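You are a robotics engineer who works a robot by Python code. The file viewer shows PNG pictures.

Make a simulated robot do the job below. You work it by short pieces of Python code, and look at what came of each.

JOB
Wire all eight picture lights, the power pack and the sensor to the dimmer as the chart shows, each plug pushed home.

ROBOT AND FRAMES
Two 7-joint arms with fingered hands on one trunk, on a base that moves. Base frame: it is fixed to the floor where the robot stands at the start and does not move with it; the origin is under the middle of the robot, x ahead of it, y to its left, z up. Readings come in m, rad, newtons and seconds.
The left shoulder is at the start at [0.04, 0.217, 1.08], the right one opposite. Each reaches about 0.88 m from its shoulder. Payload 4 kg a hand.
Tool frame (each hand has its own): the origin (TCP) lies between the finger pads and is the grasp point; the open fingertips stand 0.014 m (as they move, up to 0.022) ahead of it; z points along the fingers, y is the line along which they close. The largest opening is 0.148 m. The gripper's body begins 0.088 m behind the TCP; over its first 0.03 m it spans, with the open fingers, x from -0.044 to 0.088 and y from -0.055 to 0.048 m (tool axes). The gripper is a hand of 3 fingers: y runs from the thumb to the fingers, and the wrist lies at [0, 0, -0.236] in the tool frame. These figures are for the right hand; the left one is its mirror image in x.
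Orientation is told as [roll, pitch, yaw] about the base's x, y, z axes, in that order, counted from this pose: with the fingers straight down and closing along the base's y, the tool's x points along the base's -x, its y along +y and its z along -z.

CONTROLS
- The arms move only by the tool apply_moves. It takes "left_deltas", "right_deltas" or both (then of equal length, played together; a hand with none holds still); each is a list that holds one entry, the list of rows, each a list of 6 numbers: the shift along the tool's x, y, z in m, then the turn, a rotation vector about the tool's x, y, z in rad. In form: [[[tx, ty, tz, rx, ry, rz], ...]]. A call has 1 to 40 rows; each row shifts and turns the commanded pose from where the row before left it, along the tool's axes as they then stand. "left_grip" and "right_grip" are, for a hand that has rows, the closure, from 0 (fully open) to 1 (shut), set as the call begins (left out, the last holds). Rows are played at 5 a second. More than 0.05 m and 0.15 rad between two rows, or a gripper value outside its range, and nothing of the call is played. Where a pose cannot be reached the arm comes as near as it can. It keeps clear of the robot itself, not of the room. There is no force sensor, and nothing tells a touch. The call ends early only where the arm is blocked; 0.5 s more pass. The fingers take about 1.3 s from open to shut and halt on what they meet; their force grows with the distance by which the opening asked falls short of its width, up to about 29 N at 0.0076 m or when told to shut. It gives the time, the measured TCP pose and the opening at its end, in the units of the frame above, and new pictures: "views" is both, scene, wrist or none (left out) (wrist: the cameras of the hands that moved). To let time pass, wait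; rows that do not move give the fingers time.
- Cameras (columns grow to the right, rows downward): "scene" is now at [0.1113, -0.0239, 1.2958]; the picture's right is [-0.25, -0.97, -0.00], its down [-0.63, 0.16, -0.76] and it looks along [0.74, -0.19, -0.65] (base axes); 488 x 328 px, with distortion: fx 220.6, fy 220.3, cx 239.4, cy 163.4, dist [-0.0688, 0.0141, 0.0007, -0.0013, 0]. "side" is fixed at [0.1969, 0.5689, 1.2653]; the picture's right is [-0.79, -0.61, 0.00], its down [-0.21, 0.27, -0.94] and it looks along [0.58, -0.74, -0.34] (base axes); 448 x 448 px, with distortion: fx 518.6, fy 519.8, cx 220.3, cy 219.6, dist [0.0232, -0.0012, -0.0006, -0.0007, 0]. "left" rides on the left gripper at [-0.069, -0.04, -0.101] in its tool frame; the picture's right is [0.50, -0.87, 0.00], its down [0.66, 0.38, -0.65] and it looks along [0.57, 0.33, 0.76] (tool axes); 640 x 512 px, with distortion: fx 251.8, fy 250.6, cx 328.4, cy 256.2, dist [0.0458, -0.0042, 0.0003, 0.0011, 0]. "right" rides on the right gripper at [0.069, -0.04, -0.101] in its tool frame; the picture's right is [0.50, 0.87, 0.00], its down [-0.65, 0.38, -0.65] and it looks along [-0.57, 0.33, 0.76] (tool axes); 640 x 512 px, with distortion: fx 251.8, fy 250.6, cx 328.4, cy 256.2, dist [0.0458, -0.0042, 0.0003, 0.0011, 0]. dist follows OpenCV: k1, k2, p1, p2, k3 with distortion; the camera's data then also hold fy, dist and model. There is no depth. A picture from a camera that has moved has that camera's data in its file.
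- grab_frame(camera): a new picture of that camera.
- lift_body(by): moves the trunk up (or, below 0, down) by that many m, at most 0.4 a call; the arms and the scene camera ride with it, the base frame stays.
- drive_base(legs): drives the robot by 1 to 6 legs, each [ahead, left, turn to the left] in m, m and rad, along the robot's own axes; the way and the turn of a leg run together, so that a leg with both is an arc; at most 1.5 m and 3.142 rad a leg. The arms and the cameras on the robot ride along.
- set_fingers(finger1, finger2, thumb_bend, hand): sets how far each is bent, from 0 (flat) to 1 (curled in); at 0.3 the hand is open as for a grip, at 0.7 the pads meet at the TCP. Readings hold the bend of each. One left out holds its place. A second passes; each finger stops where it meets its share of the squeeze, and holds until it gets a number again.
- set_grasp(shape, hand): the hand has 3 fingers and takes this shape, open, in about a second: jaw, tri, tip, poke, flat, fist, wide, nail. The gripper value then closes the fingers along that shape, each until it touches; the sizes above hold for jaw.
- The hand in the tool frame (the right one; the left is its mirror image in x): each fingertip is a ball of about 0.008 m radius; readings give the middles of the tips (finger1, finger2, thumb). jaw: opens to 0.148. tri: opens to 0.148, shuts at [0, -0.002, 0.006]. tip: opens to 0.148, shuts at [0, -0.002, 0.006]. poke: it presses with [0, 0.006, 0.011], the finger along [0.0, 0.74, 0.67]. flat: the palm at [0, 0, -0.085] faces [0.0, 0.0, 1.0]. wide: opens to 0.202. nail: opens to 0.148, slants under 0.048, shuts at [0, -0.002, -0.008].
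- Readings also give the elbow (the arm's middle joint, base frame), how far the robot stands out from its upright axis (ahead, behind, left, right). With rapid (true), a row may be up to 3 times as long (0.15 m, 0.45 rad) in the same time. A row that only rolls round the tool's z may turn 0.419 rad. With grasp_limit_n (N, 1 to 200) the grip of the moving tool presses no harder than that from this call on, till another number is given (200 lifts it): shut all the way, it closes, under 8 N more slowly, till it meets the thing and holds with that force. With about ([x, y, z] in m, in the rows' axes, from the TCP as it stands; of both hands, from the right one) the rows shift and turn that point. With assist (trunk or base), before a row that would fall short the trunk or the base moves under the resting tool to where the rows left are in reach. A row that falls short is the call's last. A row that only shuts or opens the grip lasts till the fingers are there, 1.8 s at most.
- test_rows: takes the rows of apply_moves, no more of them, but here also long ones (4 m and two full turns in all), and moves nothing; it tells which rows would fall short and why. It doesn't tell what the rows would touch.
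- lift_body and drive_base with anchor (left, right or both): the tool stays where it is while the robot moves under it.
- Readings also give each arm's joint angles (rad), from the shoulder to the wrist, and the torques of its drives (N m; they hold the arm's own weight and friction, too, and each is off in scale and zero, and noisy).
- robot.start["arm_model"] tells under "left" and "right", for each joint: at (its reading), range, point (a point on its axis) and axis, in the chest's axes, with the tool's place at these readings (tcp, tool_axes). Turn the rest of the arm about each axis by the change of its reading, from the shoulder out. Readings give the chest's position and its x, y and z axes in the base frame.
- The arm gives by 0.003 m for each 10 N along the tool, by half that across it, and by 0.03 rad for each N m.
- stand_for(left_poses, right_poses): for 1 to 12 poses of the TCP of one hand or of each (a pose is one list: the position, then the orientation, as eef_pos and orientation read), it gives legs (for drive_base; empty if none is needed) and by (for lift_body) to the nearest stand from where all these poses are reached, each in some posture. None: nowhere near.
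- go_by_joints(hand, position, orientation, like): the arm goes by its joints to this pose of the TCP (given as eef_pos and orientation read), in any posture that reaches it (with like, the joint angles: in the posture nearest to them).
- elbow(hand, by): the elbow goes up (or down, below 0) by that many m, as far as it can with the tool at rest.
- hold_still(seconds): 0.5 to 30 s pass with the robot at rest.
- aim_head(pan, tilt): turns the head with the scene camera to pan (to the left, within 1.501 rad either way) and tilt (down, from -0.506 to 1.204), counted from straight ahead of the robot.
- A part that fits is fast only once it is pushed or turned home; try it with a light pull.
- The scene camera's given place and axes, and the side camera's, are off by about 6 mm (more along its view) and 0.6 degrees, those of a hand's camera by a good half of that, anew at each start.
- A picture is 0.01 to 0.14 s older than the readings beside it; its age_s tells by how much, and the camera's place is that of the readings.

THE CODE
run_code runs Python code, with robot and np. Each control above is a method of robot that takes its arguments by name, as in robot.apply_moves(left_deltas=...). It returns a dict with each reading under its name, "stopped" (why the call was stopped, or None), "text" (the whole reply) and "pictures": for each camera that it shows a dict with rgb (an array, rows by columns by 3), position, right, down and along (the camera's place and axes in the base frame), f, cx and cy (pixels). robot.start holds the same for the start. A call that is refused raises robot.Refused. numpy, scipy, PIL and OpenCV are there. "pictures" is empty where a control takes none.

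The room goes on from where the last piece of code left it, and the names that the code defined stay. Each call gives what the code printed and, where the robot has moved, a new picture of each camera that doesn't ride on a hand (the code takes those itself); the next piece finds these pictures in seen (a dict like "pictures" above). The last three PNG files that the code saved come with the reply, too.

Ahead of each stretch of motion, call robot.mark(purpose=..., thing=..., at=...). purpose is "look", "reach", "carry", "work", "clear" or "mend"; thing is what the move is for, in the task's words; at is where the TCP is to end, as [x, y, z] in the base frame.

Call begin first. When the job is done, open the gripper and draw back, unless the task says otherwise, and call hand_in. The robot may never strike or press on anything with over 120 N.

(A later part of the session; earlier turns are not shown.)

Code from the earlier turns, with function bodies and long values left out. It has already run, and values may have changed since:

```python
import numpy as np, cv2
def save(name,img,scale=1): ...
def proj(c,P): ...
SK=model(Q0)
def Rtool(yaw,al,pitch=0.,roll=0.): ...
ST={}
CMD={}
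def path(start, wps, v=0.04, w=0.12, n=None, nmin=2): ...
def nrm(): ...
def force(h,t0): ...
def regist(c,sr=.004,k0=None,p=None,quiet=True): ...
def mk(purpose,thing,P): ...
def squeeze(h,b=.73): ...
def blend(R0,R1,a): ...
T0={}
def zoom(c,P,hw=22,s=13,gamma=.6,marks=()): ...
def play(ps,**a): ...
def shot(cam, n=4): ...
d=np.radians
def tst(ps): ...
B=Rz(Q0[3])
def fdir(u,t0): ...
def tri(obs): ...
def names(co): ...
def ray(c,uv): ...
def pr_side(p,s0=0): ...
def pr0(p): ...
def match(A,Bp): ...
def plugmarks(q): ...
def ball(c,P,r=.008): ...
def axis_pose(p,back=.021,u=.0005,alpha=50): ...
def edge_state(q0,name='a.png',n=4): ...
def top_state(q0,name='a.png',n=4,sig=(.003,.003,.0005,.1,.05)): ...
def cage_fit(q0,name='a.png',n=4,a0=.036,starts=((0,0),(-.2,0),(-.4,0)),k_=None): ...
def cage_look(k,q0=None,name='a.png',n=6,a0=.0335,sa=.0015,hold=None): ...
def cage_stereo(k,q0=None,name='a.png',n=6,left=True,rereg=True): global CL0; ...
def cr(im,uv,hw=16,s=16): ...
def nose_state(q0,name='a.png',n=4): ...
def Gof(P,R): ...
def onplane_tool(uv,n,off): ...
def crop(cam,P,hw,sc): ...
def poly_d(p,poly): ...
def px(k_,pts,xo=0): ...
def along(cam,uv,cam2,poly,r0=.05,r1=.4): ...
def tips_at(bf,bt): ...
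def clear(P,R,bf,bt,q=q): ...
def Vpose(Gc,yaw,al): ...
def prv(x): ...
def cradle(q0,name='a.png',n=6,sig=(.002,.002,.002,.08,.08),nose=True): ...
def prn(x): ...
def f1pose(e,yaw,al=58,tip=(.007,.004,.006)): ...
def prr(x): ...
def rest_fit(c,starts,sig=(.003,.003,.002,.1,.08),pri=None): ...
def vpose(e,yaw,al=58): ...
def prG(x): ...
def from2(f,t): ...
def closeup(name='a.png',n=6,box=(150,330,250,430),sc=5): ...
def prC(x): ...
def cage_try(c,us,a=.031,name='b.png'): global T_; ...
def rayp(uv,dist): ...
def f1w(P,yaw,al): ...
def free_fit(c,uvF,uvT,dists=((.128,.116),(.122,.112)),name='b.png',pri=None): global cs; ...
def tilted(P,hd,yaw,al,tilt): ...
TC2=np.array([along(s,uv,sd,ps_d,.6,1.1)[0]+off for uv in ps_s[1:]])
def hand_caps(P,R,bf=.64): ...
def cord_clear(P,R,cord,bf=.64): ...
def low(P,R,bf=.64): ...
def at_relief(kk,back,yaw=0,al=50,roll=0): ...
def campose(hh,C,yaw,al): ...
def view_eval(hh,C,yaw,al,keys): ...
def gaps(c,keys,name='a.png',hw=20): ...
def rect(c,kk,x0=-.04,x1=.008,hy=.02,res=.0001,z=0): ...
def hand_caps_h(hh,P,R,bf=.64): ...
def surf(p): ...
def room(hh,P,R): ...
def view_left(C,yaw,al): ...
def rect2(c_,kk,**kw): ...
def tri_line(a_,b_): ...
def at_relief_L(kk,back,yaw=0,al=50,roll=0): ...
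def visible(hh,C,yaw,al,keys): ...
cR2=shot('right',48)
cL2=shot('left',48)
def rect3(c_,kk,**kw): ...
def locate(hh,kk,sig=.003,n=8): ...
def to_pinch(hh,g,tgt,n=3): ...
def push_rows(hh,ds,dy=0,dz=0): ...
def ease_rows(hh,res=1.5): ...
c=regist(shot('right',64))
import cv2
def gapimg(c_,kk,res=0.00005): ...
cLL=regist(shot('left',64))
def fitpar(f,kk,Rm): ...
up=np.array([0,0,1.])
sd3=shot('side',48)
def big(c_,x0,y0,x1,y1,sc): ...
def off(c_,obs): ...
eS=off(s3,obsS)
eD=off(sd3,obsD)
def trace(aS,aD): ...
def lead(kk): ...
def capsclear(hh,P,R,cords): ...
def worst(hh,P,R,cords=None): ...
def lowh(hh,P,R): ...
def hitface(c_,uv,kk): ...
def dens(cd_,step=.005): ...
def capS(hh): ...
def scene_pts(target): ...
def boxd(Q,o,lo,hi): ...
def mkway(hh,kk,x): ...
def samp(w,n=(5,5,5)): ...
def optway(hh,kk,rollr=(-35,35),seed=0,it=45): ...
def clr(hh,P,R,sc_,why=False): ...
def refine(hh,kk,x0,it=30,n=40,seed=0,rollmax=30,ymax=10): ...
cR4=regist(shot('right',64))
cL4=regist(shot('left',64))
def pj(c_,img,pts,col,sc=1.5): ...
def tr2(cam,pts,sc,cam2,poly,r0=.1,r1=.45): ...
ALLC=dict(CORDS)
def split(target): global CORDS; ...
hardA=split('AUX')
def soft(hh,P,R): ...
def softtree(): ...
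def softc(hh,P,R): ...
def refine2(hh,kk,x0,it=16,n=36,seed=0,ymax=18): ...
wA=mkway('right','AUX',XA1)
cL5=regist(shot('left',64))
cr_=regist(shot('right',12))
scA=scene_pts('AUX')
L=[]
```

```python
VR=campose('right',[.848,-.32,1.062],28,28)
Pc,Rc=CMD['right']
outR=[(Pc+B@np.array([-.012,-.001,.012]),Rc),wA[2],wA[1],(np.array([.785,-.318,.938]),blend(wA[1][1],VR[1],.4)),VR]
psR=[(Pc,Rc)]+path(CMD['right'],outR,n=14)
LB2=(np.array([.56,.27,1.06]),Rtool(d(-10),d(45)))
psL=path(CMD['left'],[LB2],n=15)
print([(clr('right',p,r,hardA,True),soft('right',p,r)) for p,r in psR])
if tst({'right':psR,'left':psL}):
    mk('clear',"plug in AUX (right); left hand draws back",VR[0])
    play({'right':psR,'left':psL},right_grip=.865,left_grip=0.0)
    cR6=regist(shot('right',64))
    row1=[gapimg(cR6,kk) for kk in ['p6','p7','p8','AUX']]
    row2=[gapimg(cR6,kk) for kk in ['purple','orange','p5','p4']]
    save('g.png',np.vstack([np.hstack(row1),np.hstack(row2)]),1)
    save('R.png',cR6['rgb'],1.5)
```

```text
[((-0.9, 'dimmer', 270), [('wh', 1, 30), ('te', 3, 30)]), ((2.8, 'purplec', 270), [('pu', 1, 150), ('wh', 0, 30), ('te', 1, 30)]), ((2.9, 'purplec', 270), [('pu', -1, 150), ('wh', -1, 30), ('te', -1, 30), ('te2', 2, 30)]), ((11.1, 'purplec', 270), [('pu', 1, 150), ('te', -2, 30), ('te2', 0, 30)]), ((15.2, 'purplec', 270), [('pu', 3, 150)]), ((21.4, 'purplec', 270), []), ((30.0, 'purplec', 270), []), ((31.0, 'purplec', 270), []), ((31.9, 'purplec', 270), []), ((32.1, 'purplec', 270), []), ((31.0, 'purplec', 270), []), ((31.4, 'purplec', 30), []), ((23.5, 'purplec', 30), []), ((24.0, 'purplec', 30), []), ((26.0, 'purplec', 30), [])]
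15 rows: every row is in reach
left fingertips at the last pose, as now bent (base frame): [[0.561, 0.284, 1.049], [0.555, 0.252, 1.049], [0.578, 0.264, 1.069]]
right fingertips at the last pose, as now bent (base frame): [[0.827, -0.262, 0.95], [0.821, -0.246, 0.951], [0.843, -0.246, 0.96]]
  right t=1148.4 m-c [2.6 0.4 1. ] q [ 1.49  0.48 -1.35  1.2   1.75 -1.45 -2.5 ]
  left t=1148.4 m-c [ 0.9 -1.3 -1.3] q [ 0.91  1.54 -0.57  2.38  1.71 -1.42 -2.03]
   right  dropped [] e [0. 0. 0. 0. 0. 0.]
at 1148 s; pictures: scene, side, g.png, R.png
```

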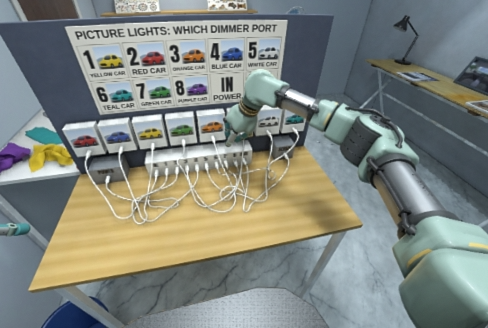

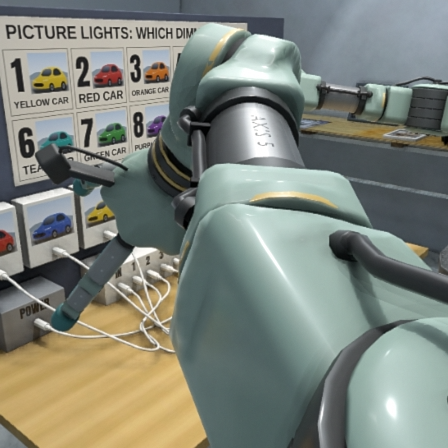

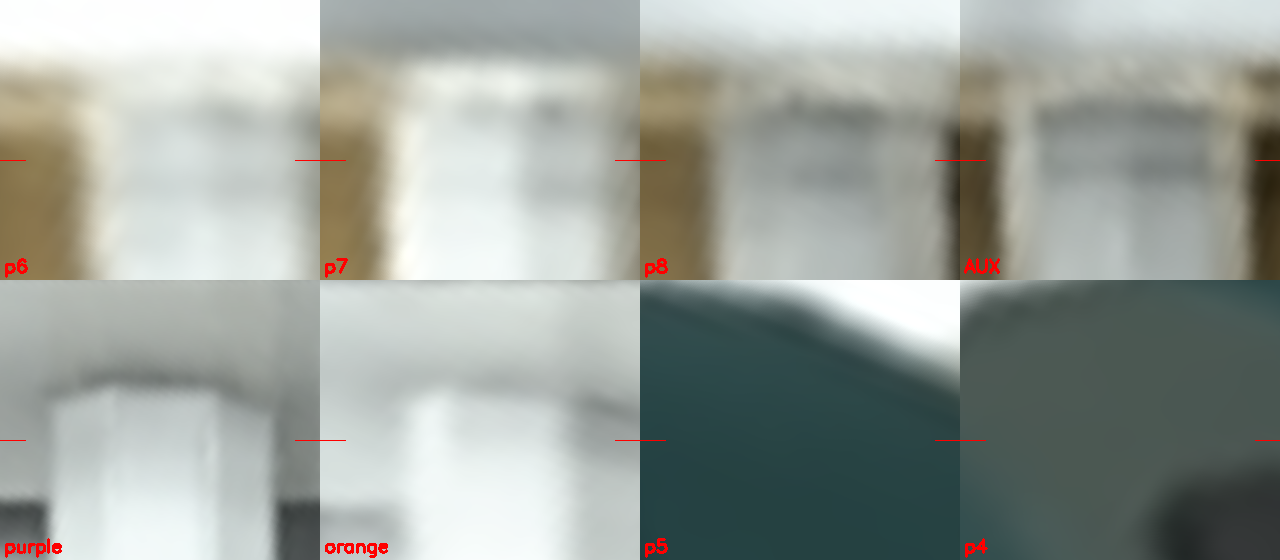

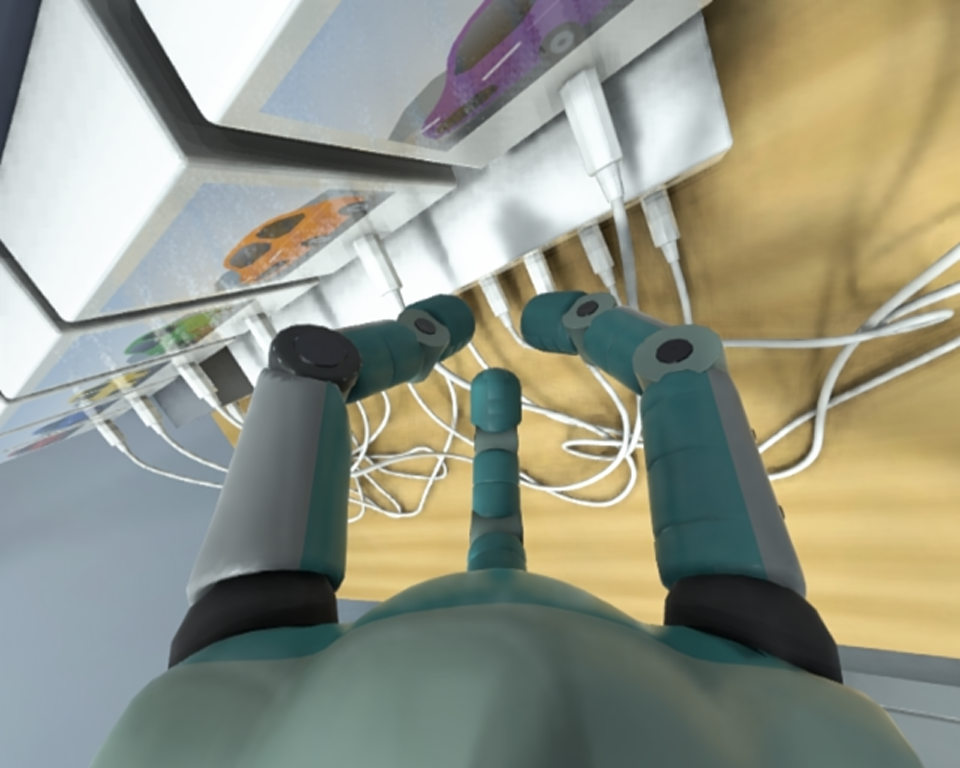

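```python
def prof(c_,kk):
    g=gapimg(c_,kk).astype(float).mean(2)
    band=g[200:260].mean(0); 
    # centre of the plug from its bright band
    thr=(band.max()+np.median(g[20:50]))/2; xs=np.where(band>thr)[0]; xc=int(xs.mean())
    p=g[:,max(xc-35,30):xc+35].mean(1); i=int(p[15:140].argmin())+15
    ref=p[max(i-45,0):max(i-25,5)].mean(); dark=np.clip(1-p[max(i-25,0):i+15]/ref,0,1).sum()*.05
    return p,round(dark,3),i
for nm,c_,kk in [('red before',cL2,'red'),('red after',cL4,'red'),('orange before',c,'orange'),('orange after',cR4,'orange'),('green before',cR2,'green'),('green after',c,'green'),('blue',cL5,'blue'),('yellow after',cL5,'yellow'),('purple',cR6,'purple')]:
    p,dk,i=prof(c_,kk); print(nm,dk,i,np.round(p[max(i-30,0):i+25:5]).astype(int).tolist())
```

```text
red before 0.253 27 [143, 137, 131, 124, 114, 104, 106, 125, 147, 160, 166]
red after 0.096 17 [128, 122, 115, 108, 111, 127, 149, 165, 174]
orange before 0.363 101 [160, 156, 149, 141, 131, 122, 117, 121, 137, 155, 169]
orange after 0.208 66 [159, 155, 151, 147, 143, 139, 138, 140, 145, 153, 162]
green before 0.411 110 [195, 187, 176, 166, 156, 149, 146, 149, 159, 175, 194]
green after 0.132 97 [205, 202, 199, 195, 192, 190, 188, 190, 195, 203, 211]
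blue 0.242 32 [146, 141, 136, 130, 125, 118, 113, 119, 137, 155, 168]
yellow after 0.286 37 [156, 151, 146, 138, 130, 122, 118, 125, 141, 160, 175]
purple 0.307 97 [160, 155, 150, 144, 136, 127, 122, 128, 145, 164, 178]
at 1148 s; pictures: none, as the robot has not moved
```

```python
scS=scene_pts('SENSOR'); L=[]
for y in (-.50,-.51,-.52):
    for x in (.842,.848):
        for yaw in (15,22,28):
            for al in (28,35):
                P_,R_,v_=visible('right',[x,y,1.062],yaw,al,['white','teal','SENSOR'])
                if len(v_)==3: L.append((x,y,yaw,al,np.round(P_,3).tolist(),clr('right',P_,R_,scS,True),v_))
for x in L: print(x)
```

```text
(0.842, -0.5, 15, 35, [0.848, -0.427, 0.956], (8.9, 'lights', 270), {'white': (18, 15), 'teal': (15, 18), 'SENSOR': (23, 2)})
at 1148 s; pictures: none, as the robot has not moved
```

```python
C=[.845,-.503,1.066]
VR=campose('right',C,21,33); print(visible('right',C,21,33,['white','teal','SENSOR'])[2],clr('right',*VR,scS,True))
psR=path(CMD['right'],[VR])
print([clr('right',p,r,scS,True) for p,r in psR])
wS=at_relief('SENSOR',.0325,3,48,18)
if tst({'right':psR}):
    mk('reach',"sensor's plug",wS[0])
    play({'right':psR})
    cR7=regist(shot('right',64))
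    save('g.png',np.hstack([gapimg(cR7,kk) for kk in ['white','teal','SENSOR']]),1)
    im=cv2.resize(cR7['rgb'],None,fx=1.5,fy=1.5,interpolation=cv2.INTER_CUBIC).copy()
    for n,col in [('wh',(255,0,0)),('te',(0,200,200)),('te2',(0,100,255))]: pj(cR7,im,ALLC[n],col)
    save('R.png',im,1)
    for kk in ['white','teal']:
        p,dk,i=prof(cR7,kk); print(kk,dk,i,np.round(p[max(i-30,0):i+25:5]).astype(int).tolist())
```

```text
{'teal': (15, 17), 'SENSOR': (24, 2)} (16.9, 'lights', 270)
[(17.9, 'purplec', 30), (22.6, 'purplec', 30), (25.7, 'lights', 270), (17.9, 'whitec', 30), (18.6, 'lights', 270), (16.9, 'lights', 270)]
6 rows: every row is in reach
right fingertips at the last pose, as now bent (base frame): [[0.843, -0.449, 0.95], [0.832, -0.419, 0.95], [0.859, -0.426, 0.965]]
  right t=1150.3 m-c [ 0.7 -1.5  0.7] q [ 1.42  0.73 -1.21  1.11  1.76 -1.38 -2.79]
   right  dropped [] e [0. 0. 0. 0. 0. 0.]
white 0.147 94 [190, 187, 184, 180, 176, 173, 172, 174, 179, 186, 195]
teal 0.266 90 [154, 149, 144, 139, 133, 127, 123, 129, 143, 160, 171]
at 1150 s; pictures: scene, side, g.png, R.png
```

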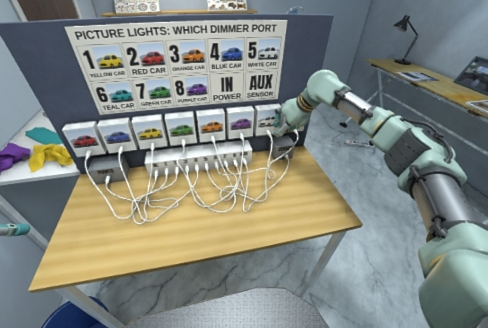

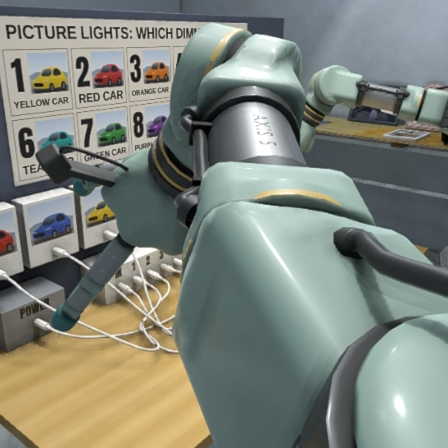

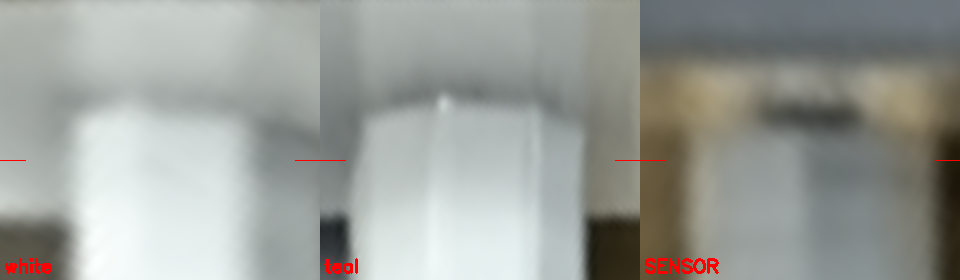

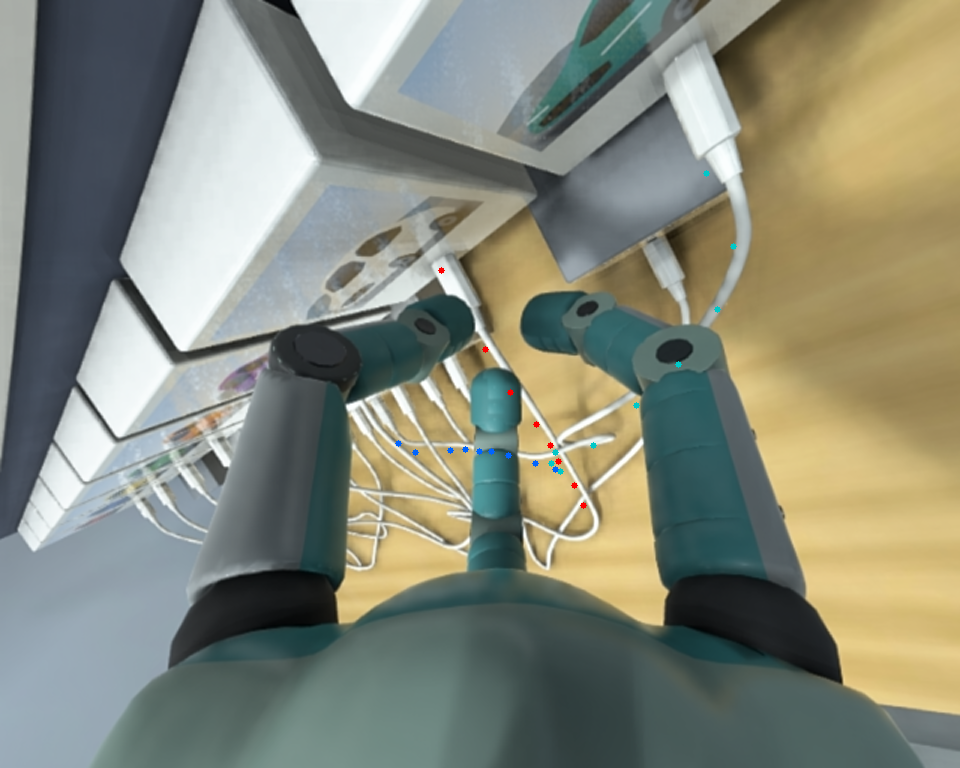

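```python
polyT=np.array([(296,143),(292,149),(285,153),(277,157.5),(271,161.5),(268,166)])-eS
s4=shot('scene',32); save('S.png',big(s4,245,120,310,200,10),1)
polyTD=np.array([(275,177),(284,180),(289.5,187),(289.5,197),(286,207),(281,216),(277.5,224)])-eD
te=tr2(cR7,[(738,185),(742,230),(730,280),(708,322),(630,398),(590,418),(562,440)],1.5,sd3,polyTD,.1,.35)
for nm,cd_ in [('old',TC2),('new',np.vstack([SK['teal'],te]))]:
    ALLC['te']=cd_; CORDS=ALLC
    Pf,Rf=wS
    w=[(Pf+B@np.array(v),Rf) for v in [(-.034,-.040,.098),(-.032,-.016,.04),(-.022,-.001,.007)]]+[wS]
    scS=scene_pts('SENSOR'); print(nm,[clr('right',p,r,scS,True) for p,r in samp(w,(4,3,2))])
```

```text
[[0.857, -0.518, 0.801], [0.839, -0.508, 0.914], [0.821, -0.499, 0.867], [0.816, -0.489, 0.91], [0.79, -0.44, 0.878], [0.783, -0.41, 0.866], [0.802, -0.431, 0.942]] [0. 0. 0. 0. 0. 0. 0.]
old [(28.5, 'tealc', 270), (18.5, 'te', 150), (9.9, 'te', 270), (5.8, 'te', 270), (4.0, 'te', 270), (1.9, 'te', 270), (2.2, 'te', 270), (2.8, 'te', 270), (-3.4, 'te', 270), (-4.1, 'te', 270)]
new [(28.0, 'te', 150), (20.7, 'te', 150), (10.2, 'te', 270), (4.9, 'te', 270), (3.2, 'te', 270), (-1.3, 'te', 270), (-2.9, 'te', 270), (-0.7, 'te', 270), (-8.6, 'te', 270), (-9.9, 'te', 270)]
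at 1150 s; pictures: S.png
```

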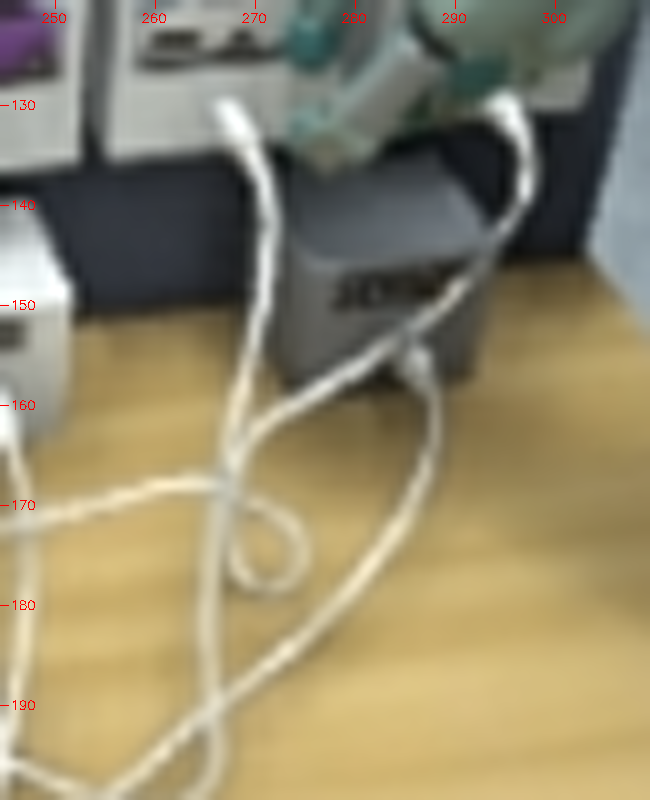

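```python
e4=off(s4,{'white':(267.7,131.5),'SENSOR':(285.8,155.8)})
polyT=np.array([(294.5,129.5),(296.5,133),(297.4,137.5),(295.5,142.5),(291,148),(285,153.5),(277,158.5),(271,162),(268,166),(267.7,172)])-e4
te=tr2(cR7,[(738,185),(742,230),(730,280),(708,322),(630,398),(590,418),(562,440)],1.5,s4,polyT,.1,.35)
polyW=np.array([(267.7,131.5),(270.5,137),(271.5,143),(270.5,151),(268.5,160),(266.8,170),(265.7,182),(266,194)])-e4
wh=tr2(cR7,[(485,320),(505,358),(530,402),(556,445),(580,485),(596,520)],1.5,s4,polyW,.1,.4)
```

```text
[[-1.9, -1.2], [-1.0, 0.4]]
[[0.854, -0.514, 0.868], [0.838, -0.509, 0.892], [0.825, -0.499, 0.898], [0.813, -0.487, 0.897], [0.79, -0.44, 0.878], [0.784, -0.41, 0.868], [0.774, -0.383, 0.861]] [0. 0. 0. 0. 0. 0. 0.]
[[0.86, -0.41, 0.914], [0.839, -0.406, 0.909], [0.811, -0.395, 0.892], [0.769, -0.371, 0.851], [0.719, -0.35, 0.816], [0.682, -0.342, 0.808]] [0. 0. 0. 0. 0. 1.]
at 1150 s; pictures: none, as the robot has not moved
```

```python
ALLC['te']=np.array([SK['teal'],(.852,-.511,.92),(.838,-.507,.914),(.824,-.498,.908),(.813,-.487,.901),(.80,-.465,.89),(.79,-.44,.879),(.784,-.41,.868),(.774,-.383,.861)])
ALLC['wh']=np.array([SK['white'],(.855,-.408,.918),(.835,-.404,.91),(.811,-.395,.893),(.769,-.371,.852),(.719,-.35,.817)])
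CORDS=ALLC; STREE=softtree()
XS=refine2('right','SENSOR',[3,50,18,-22,-1,14,-32,-18,52,-36,-45,0,0,0],it=22,ymax=8)
```

```text
right SENSOR [-1.0, 44.0, 30.0, -26.0, -20.0, 17.0, -44.0, -32.0, 59.0, -87.0, -53.0, -2.0, 1.0, 1.0] -3.5
     [ 0.765 -0.511  0.908] (38.7, 'tealc', 270) []
     [ 0.773 -0.507  0.893] (29.2, 'tealc', 270) []
     [ 0.777 -0.504  0.885] (25.6, 'tealc', 270) []
     [ 0.781 -0.502  0.876] (24.1, 'tealc', 270) []
     [ 0.785 -0.5    0.868] (24.6, 'tealc', 270) []
     [ 0.788 -0.497  0.859] (25.4, 'tealc', 270) []
     [ 0.792 -0.495  0.851] (21.6, 'table', 30) []
     [ 0.797 -0.491  0.848] (18.2, 'table', 30) []
     [ 0.803 -0.487  0.844] (14.8, 'table', 30) []
     [ 0.808 -0.484  0.841] (11.4, 'table', 30) []
     [ 0.813 -0.48   0.837] (8.0, 'table', 30) []
     [ 0.818 -0.476  0.834] (4.5, 'table', 30) []
at 1150 s; pictures: none, as the robot has not moved
```

```python
xs=XS.copy(); xs[2]=27; xs[4]=-16
wS=mkway('right','SENSOR',xs); scS=scene_pts('SENSOR')
pre=(wS[2][0]*.5+wS[3][0]*.5+up*.002,wS[3][1])
psR=path(CMD['right'],[(np.array([.785,-.495,.95]),blend(CMD['right'][1],wS[1][1],.7)),wS[1],wS[2],pre],n=16)
print([clr('right',p,r,scS,True) for p,r in psR],clr('right',*wS[3],scS,True))
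if tst({'right':psR}) and min(clr('right',p,r,scS) for p,r in psR)>.001:
    mk('reach',"sensor's plug",wS[3][0])
    play({'right':psR},right_grip=.865)
    oR=locate('right','SENSOR',n=16)
    save('o.png',oR[3],1); save('R.png',oR[0]['rgb'],1.5)
```

```text
[(20.8, 'lights', 270), (28.5, 'lights', 270), (33.0, 'tealc', 30), (30.9, 'te', 30), (29.7, 'te', 30), (30.7, 'te', 30), (33.0, 'te', 30), (35.9, 'te', 30), (38.2, 'te', 30), (31.8, 'tealc', 270), (23.8, 'te', 270), (21.2, 'te', 270), (20.7, 'te', 270), (16.1, 'te', 270), (11.5, 'te', 270), (6.0, 'te', 270)] (2.4, 'te', 270)
16 rows: every row is in reach
right fingertips at the last pose, as now bent (base frame): [[0.804, -0.494, 0.828], [0.806, -0.465, 0.843], [0.824, -0.489, 0.852]]
  right t=1154.4 m-c [ 2.6 -2.7 -2. ] q [ 1.03  0.95 -1.13  1.27  1.65 -0.7  -2.57]
   right  dropped [] e [0. 0. 0. 0. 0. 0.]
   edges [57] sd mm [0.69 0.98 0.76] deg [0.8 0.6]
right SENSOR plug-nominal [-0.4  0.2  1. ] pinch rel plug front [-43.2  -9.9   8.3] tips [[-48.1, -21.4, -4.0], [-47.1, 7.1, 11.1], [-27.5, -15.7, 20.3]] m-c [ 1.8 -1.7 -1.3]
at 1154 s; pictures: scene, side, o.png, R.png
```

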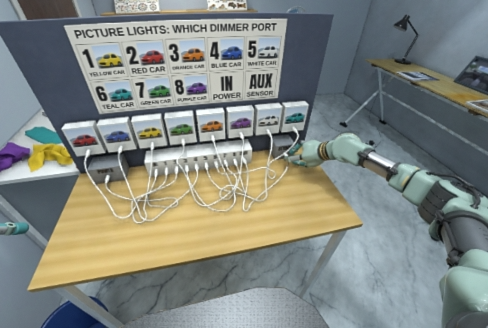

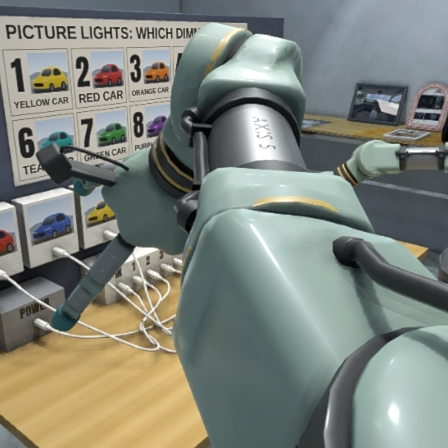

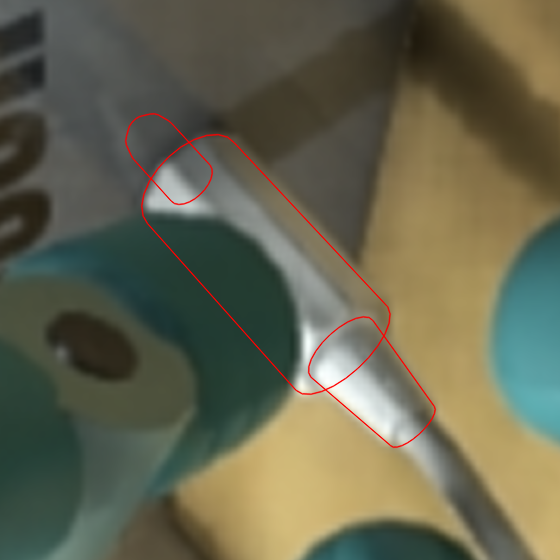

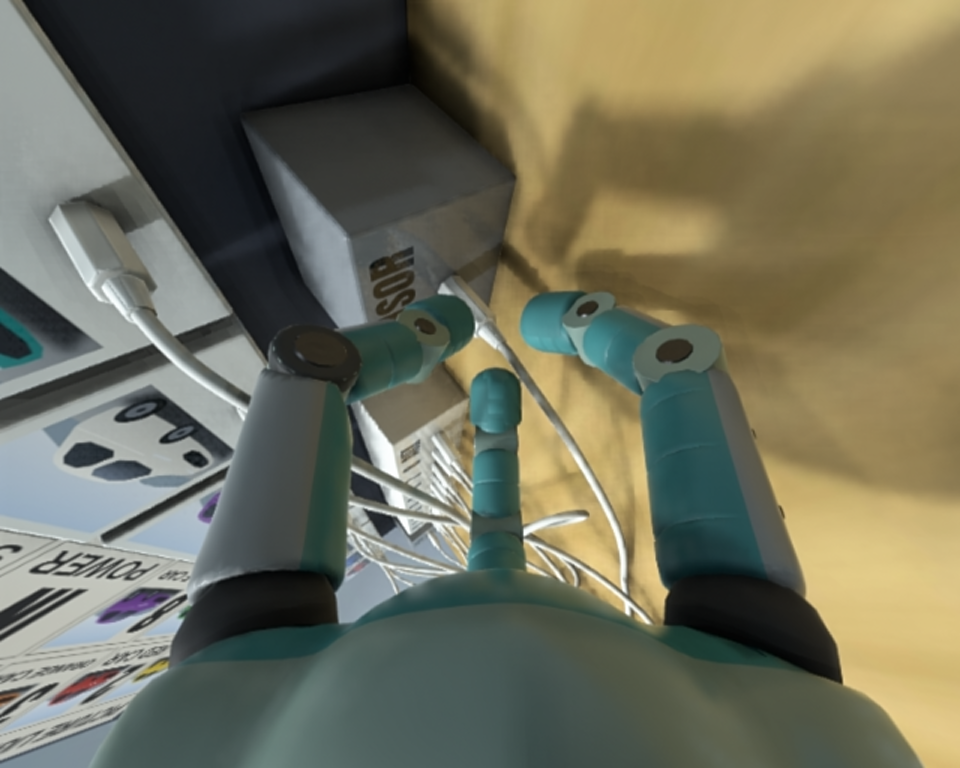

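```python
play({'right':to_pinch('right',oR[2],(-32,-.3,0.5))})
oR=locate('right','SENSOR',n=16)
T0['right']=np.array(ST['right_joint torques'])
save('o.png',oR[3],1)
```

```text
right t=1155.4 m-c [ 1.9 -0.9  0.5] q [ 1.03  0.91 -1.14  1.22  1.64 -0.69 -2.57]
   right  dropped [] e [0. 0. 0. 0. 0. 0.]
   edges [73] sd mm [0.74 1.46 0.98] deg [0.8 0.6]
right SENSOR plug-nominal [ 0.5  8.2 -2.4] pinch rel plug front [-33.5  -6.3   4.8] tips [[-38.5, -17.8, -7.5], [-37.5, 10.8, 7.5], [-17.8, -12.0, 16.8]] m-c [ 1.2  0.2 -0.3]
at 1155 s; pictures: scene, side, o.png
```

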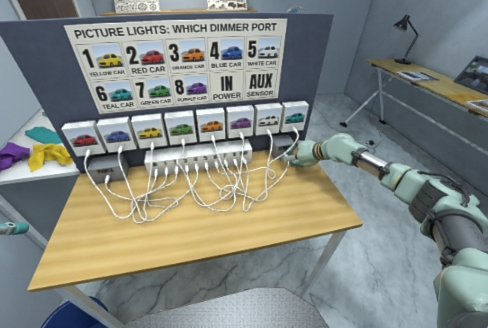

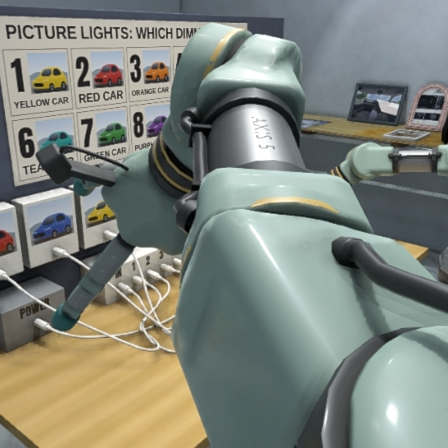

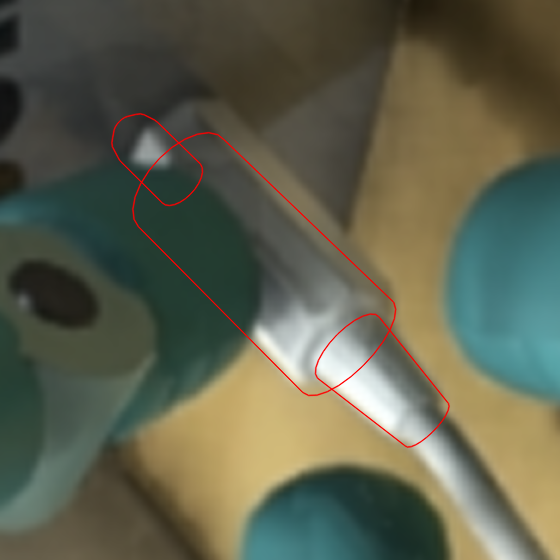

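```python
mk('work',"sensor's plug, press home",CMD['right'][0]+nrm()*.003)
squeeze('right',.74)
print(force('right',T0['right']))
play({'right':push_rows('right',(1,3,5.5,8,9.5),-.8,-.4)})
print('F',force('right',T0['right']),ST['right_fingertips'])
cr_=regist(shot('right',12))
save('z.png',zoom(cr_,SK['SENSOR']-nrm()*.018,hw=50,s=7),1)
```

```text
tips [[7.8, 1.6, 3.7], [-8.4, 2.4, 3.4], [0.9, -19.2, 6.7]]
3.4
  right t=1157.7 m-c [-4.8 -0.2  0.4] q [ 1.04  0.88 -1.13  1.18  1.67 -0.71 -2.62]
F 13.8 [[0.0081, 0.0038, 0.0038], [-0.0069, 0.0043, 0.0035], [0.001, -0.0176, 0.0059]]
   right  dropped [] e [0. 0. 0. 0. 0. 0.]
at 1158 s; pictures: scene, side, z.png
```

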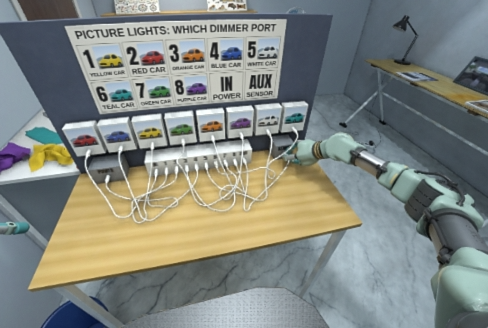

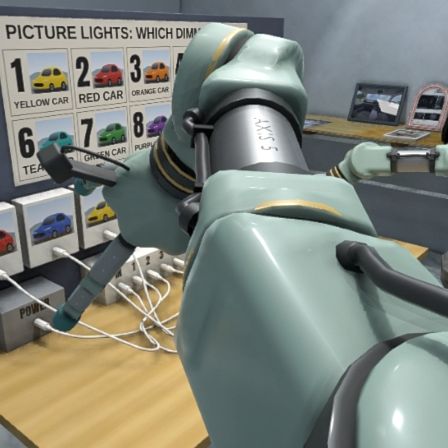

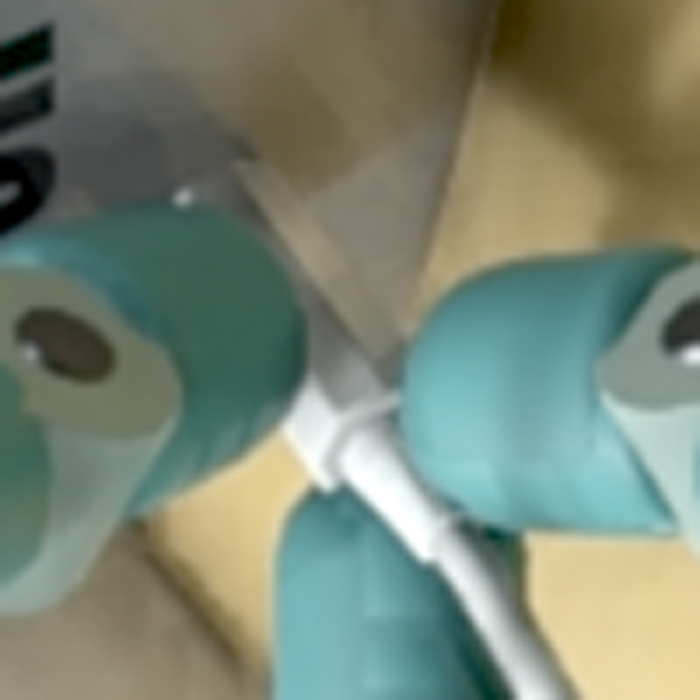

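```python
play({'right':push_rows('right',(1.3,2.5),0,0)})
print('F',force('right',T0['right']),ST['right_fingertips'])
play({'right':ease_rows('right')})
print('F',force('right',T0['right']))
for C,yaw,al in (([.843,-.503,1.062],25,33),([.843,-.52,1.062],25,33),([.843,-.53,1.05],25,33)):
    P_,R_,v_=visible('right',C,yaw,al,['SENSOR','teal']); print(np.round(P_,3),v_,clr('right',P_,R_,scS,True))
```

```text
right t=1158.6 m-c [-5.3 -2.2  1.5] q [ 1.04  0.88 -1.13  1.16  1.68 -0.71 -2.62]
F 18.5 [[0.0069, 0.005, 0.0035], [-0.007, 0.0046, 0.0044], [-0.0003, -0.0168, 0.0067]]
right mc -5.2 back 4.2
  right t=1159.3 m-c [-1.2 -1.4 -0.1] q [ 1.04  0.88 -1.13  1.18  1.67 -0.71 -2.61]
F 12.6
[ 0.833 -0.431  0.956] {'SENSOR': (23, 2), 'teal': (15, 18)} (20.0, 'whitec', 150)
[ 0.833 -0.448  0.956] {'teal': (15, 18)} (24.2, 'lights', 270)
[ 0.833 -0.458  0.944] {'teal': (14, 19)} (14.4, 'tealc', 30)
at 1159 s; pictures: scene, side
```

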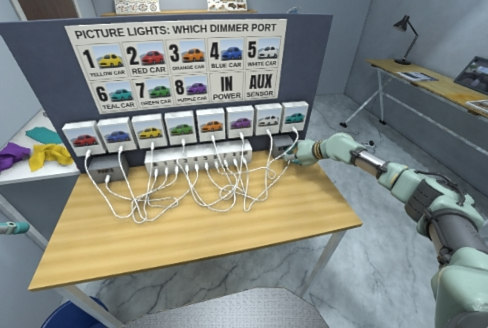

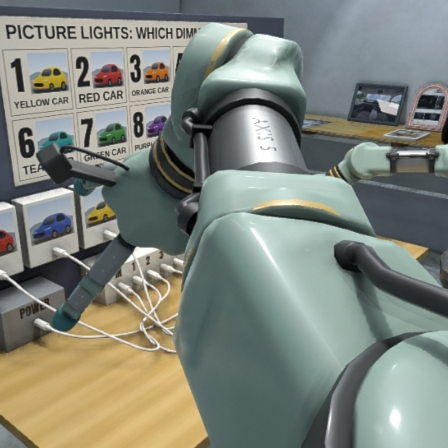

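```python
VR=campose('right',[.844,-.503,1.064],23,33)
Pc,Rc=CMD['right']
outR=[(Pc+B@np.array([-.011,-.006,.010]),Rc),wS[2],wS[1],(np.array([.785,-.492,.945]),blend(VR[1],wS[1][1],.65)),VR]
psR=[(Pc,Rc)]+path(CMD['right'],outR,n=16)
cc_=[clr('right',p,r,scS,True) for p,r in psR]; print(cc_)
if tst({'right':psR}) and min(x[0] for x in cc_[2:])>2:
    mk('clear',"sensor's plug",VR[0])
    play({'right':psR},right_grip=.865)
    cR8=regist(shot('right',64))
    save('g.png',np.hstack([gapimg(cR7,'SENSOR')]+[gapimg(cR8,kk) for kk in ['SENSOR','teal','white']]),1)
    save('R.png',cR8['rgb'],1.5)
```

```text
[(-0.7, 'te', 270), (-1.7, 'te', 270), (9.2, 'te', 270), (16.8, 'te', 270), (20.7, 'te', 270), (20.9, 'te', 270), (23.7, 'te', 270), (30.5, 'tealc', 270), (34.6, 'te', 30), (32.2, 'te', 30), (29.6, 'te', 30), (28.1, 'te', 30), (28.6, 'te', 30), (31.6, 'te', 30), (32.1, 'whitec', 150), (23.5, 'whitec', 150), (19.9, 'whitec', 150)]
17 rows: every row is in reach
right fingertips at the last pose, as now bent (base frame): [[0.839, -0.441, 0.952], [0.834, -0.427, 0.953], [0.855, -0.426, 0.963]]
  right t=1163.3 m-c [ 1.  -1.8 -0. ] q [ 1.41  0.74 -1.2   1.11  1.78 -1.37 -2.83]
   right  dropped [] e [0. 0. 0. 0. 0. 0.]
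at 1163 s; pictures: scene, side, g.png, R.png
```

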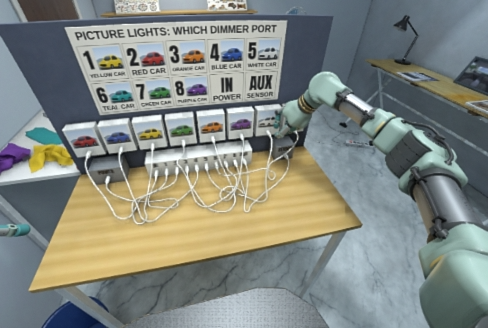

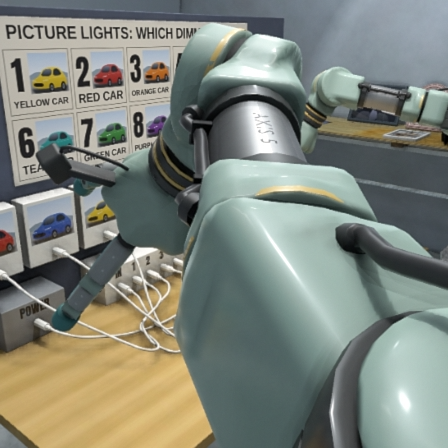

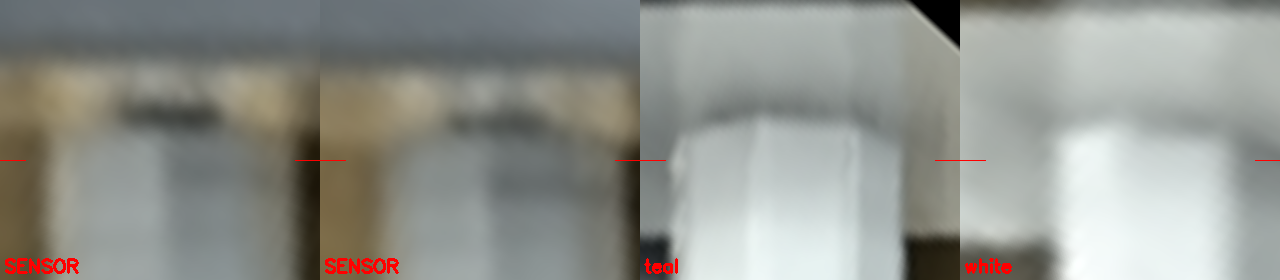

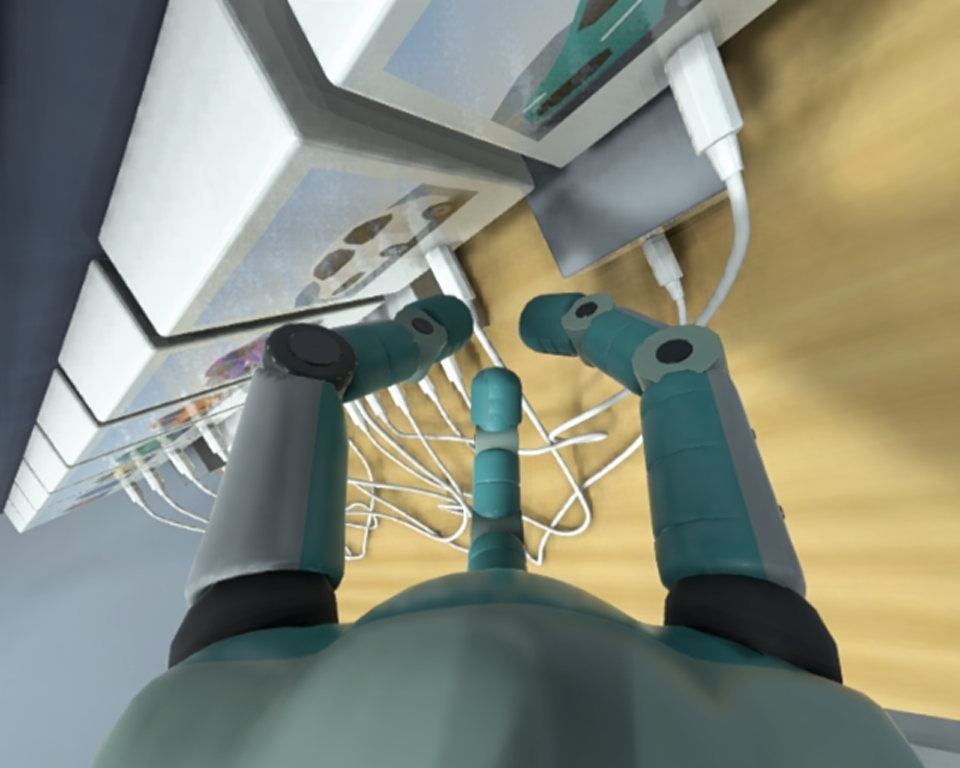

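```python
cR8b=regist(shot('right',128))
ims=[rect(c_,kk,x0=-.034,x1=.010,hy=.011,res=.00007) for c_,kk in [(cR7,'SENSOR'),(cR8b,'SENSOR'),(cL2,'POWER'),(cLL,'POWER')]]
save('g.png',np.hstack(ims),1)
for c_,kk in [(cR7,'SENSOR'),(cR8b,'SENSOR'),(cL2,'POWER'),(cLL,'POWER'),(cR6,'AUX'),(cR4,'AUX'),(cR6,'p8')]:
    im=rect(c_,kk,x0=-.034,x1=.010,hy=.011,res=.00005).astype(float).mean(2)
    print(kk,'cam rel',np.round((np.array(c_['position'])-SK[kk])@B*1e3,1))
```

```text
right  dropped [] e [0. 0. 0. 0. 0. 0.]
SENSOR cam rel [ -7.5 -29.5 236.8]
SENSOR cam rel [ -8.7 -30.  232.3]
POWER cam rel [ -0.5  40.1 239.5]
POWER cam rel [ -7.1 -23.8 230.4]
AUX cam rel [ -7.7 -13.9 232.7]
AUX cam rel [ -8.   42.6 245.3]
p8 cam rel [ -7.7 -49.9 232.7]
at 1163 s; pictures: g.png
```

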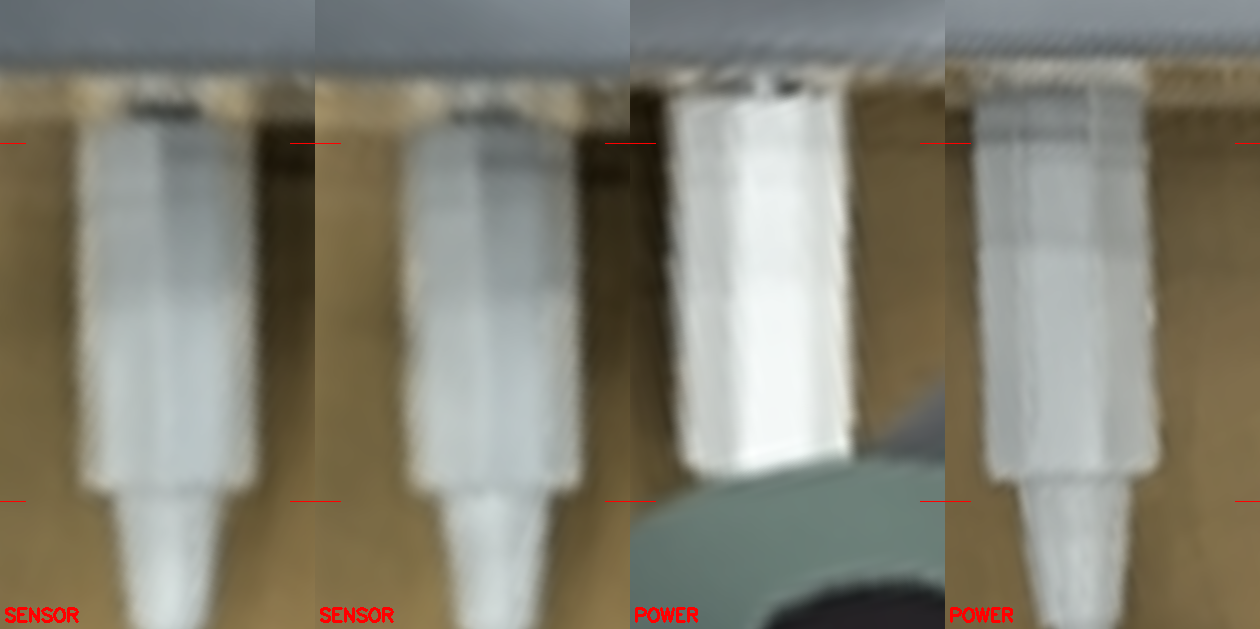

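```python
from scipy.ndimage import gaussian_filter1d as gf
def edge(p,lo,hi,sgn=0):
    g=np.gradient(gf(p,4)); s_=np.abs(g) if sgn==0 else sgn*g
    i=lo+int(s_[lo:hi].argmax()); w=np.clip(s_[i-14:i+15]-.5*s_[i],0,None); return i-14+(w*np.arange(len(w))).sum()/w.sum()
def rect0(c_,kk,x0,x1,hy,res):
    xs=np.arange(x1,x0,-res); ys=np.arange(hy,-hy,-res)
    Pw=SK[kk]+xs[:,None,None]*B[:,0]+ys[None,:,None]*B[:,1]
    uv=np.array(proj(c_,Pw.reshape(-1,3))).reshape(len(xs),len(ys),2).astype(np.float32)
    return cv2.remap(c_['rgb'].astype(np.float32),uv[...,0],uv[...,1],cv2.INTER_CUBIC)
out=[]
for nm,c_,kk in [('SENSOR before',cR7,'SENSOR'),('SENSOR after',cR8b,'SENSOR'),('AUX before',cR4,'AUX'),('AUX after',cR6,'AUX'),('p8',cR4,'p8'),('p8',cR6,'p8'),('p7',cR4,'p7'),('p7',c,'p7'),('p6 before',c,'p6'),('p5',c,'p5')]:
    im=rect0(c_,kk,-.034,.012,.016,.00005); yl=im[...,0]-im[...,2]; lum=im.mean(2)
    row=im[500:600,:,2].mean(0); xs=np.where(row>(row.max()+row.min())/2)[0]; 
    xs=xs[np.abs(xs-320)<170]; xc=int((xs.min()+xs.max())/2); wd=(xs.max()-xs.min())*.05
    sides=[np.r_[max(xc-260,0):xc-170],np.r_[xc+170:min(xc+260,640)]]
    top=np.mean([edge(yl[:,s_].mean(1),120,260,1) for s_ in sides]); bot=np.mean([edge(lum[:,s_].mean(1),int(top)+25,int(top)+110,-1) for s_ in sides])
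    sh=np.mean([edge(im[:,a:b,2].mean(1),660,800,-1) for a,b in ((xc-105,xc-88),(xc+88,xc+105))])
    face=top+.615*(bot-top)
    print(nm,'w',round(wd,2),'top',round(top,1),'bot',round(bot,1),'sh',round(sh,1),'L',round((sh-face)*.05,2))
```

```text
SENSOR before w 11.95 top 143.9 bot 209.5 sh 725.3 L 27.05
SENSOR after w 11.75 top 150.0 bot 220.6 sh 726.0 L 26.63
AUX before w 11.65 top 124.0 bot 188.9 sh 697.2 L 26.67
AUX after w 11.8 top 138.1 bot 203.7 sh 700.9 L 26.12
p8 w 11.65 top 122.3 bot 187.7 sh 685.7 L 26.16
p8 w 11.6 top 140.6 bot 205.5 sh 697.5 L 25.85
p7 w 11.7 top 120.7 bot 188.2 sh 687.5 L 26.26
p7 w 11.45 top 158.7 bot 201.7 sh 709.1 L 26.19
p6 before w 13.6 top 156.4 bot 199.9 sh 706.5 L 26.17
p5 w 11.85 top 152.4 bot 200.8 sh 700.6 L 25.92
at 1163 s; pictures: none, as the robot has not moved
```

```python
Pp,Rp=psR[0]; Pp=Pp-B@np.array([7.8,-.8,-.4])*1e-3+B@np.array([.3,-.8,-.6])*1e-3
psR2=path(CMD['right'],[(np.array([.785,-.495,.95]),blend(CMD['right'][1],wS[1][1],.7)),wS[1],wS[2],(Pp+B@np.array([-.010,-.006,.009]),Rp),(Pp,Rp)],n=18)
cc_=[clr('right',p,r,scS,True) for p,r in psR2]; print(cc_[-6:])
if tst({'right':psR2}):
    mk('mend',"sensor's plug, still 0.6 mm out",Pp)
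    play({'right':psR2},right_grip=.865)
    oR=locate('right','SENSOR',sig=.002,n=24)
    T0['right']=np.array(ST['right_joint torques'])
    save('o.png',oR[3],1)
```

```text
[(21.2, 'te', 270), (20.8, 'te', 270), (16.6, 'te', 270), (10.5, 'te', 270), (0.3, 'te', 270), (0.7, 'te', 270)]
18 rows: every row is in reach
right fingertips at the last pose, as now bent (base frame): [[0.815, -0.485, 0.821], [0.817, -0.457, 0.835], [0.836, -0.481, 0.844]]
  right t=1167.4 m-c [ 0.8 -1.8  0.6] q [ 1.02  0.9  -1.13  1.22  1.63 -0.7  -2.57]
   right  dropped [] e [0. 0. 0. 0. 0. 0.]
   edges [106] sd mm [0.45 0.69 0.5 ] deg [0.7 0.5]
right SENSOR plug-nominal [-2.3  0.2  0.4] pinch rel plug front [-33.4  -0.1   1.1] tips [[-38.4, -10.8, -9.3], [-37.7, 17.8, 3.4], [-18.8, -5.6, 13.3]] m-c [-1.7 -0.7 -0.6]
at 1167 s; pictures: scene, side, o.png
```

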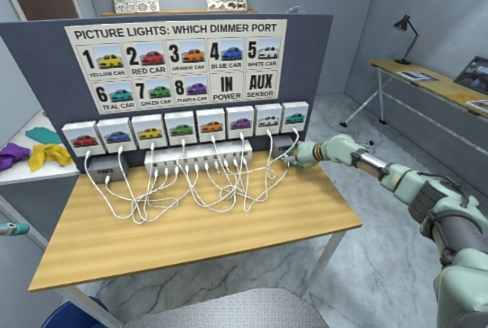

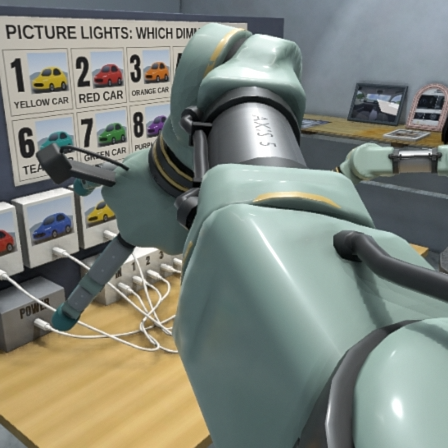

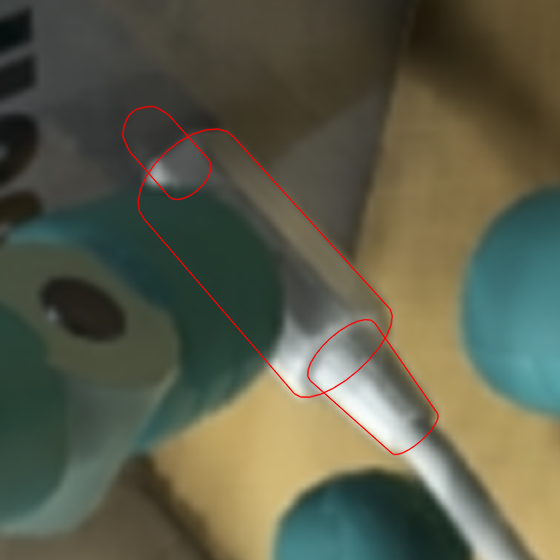

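```python
mk('work',"sensor's plug, press home",CMD['right'][0]+nrm()*.003)
squeeze('right',.745)
Pc,Rc=CMD['right']
off_=[(1.5,0,-.3),(4,0,-.6),(7,0,-.6),(9.5,0,-.6)]
for i,a in enumerate(np.arange(9)*np.pi/4):
    r_=1.7*min(1,(i+1)/2); off_.append((10+i*.25,r_*np.cos(a),-.6+r_*np.sin(a)))
off_+=[(12.2,0,-.6)]
play({'right':[(Pc+B@np.array(v)*1e-3,Rc) for v in off_]})
print('F',force('right',T0['right']),ST['right_fingertips'])
cr_=regist(shot('right',24))
save('z.png',zoom(cr_,SK['SENSOR']-nrm()*.018,hw=50,s=7),1)
```

```text
tips [[8.6, 3.1, 5.0], [-7.9, 3.0, 3.7], [-0.3, -19.6, 5.8]]
  right t=1171.6 m-c [-3.8 -2.  -0.7] q [ 1.03  0.87 -1.12  1.15  1.67 -0.72 -2.62]
F 18.4 [[0.0074, 0.0073, 0.0063], [-0.0075, 0.0066, 0.0045], [-0.0001, -0.0184, 0.0063]]
   right  dropped [] e [0. 0. 0. 0. 0. 0.]
at 1172 s; pictures: scene, side, z.png
```

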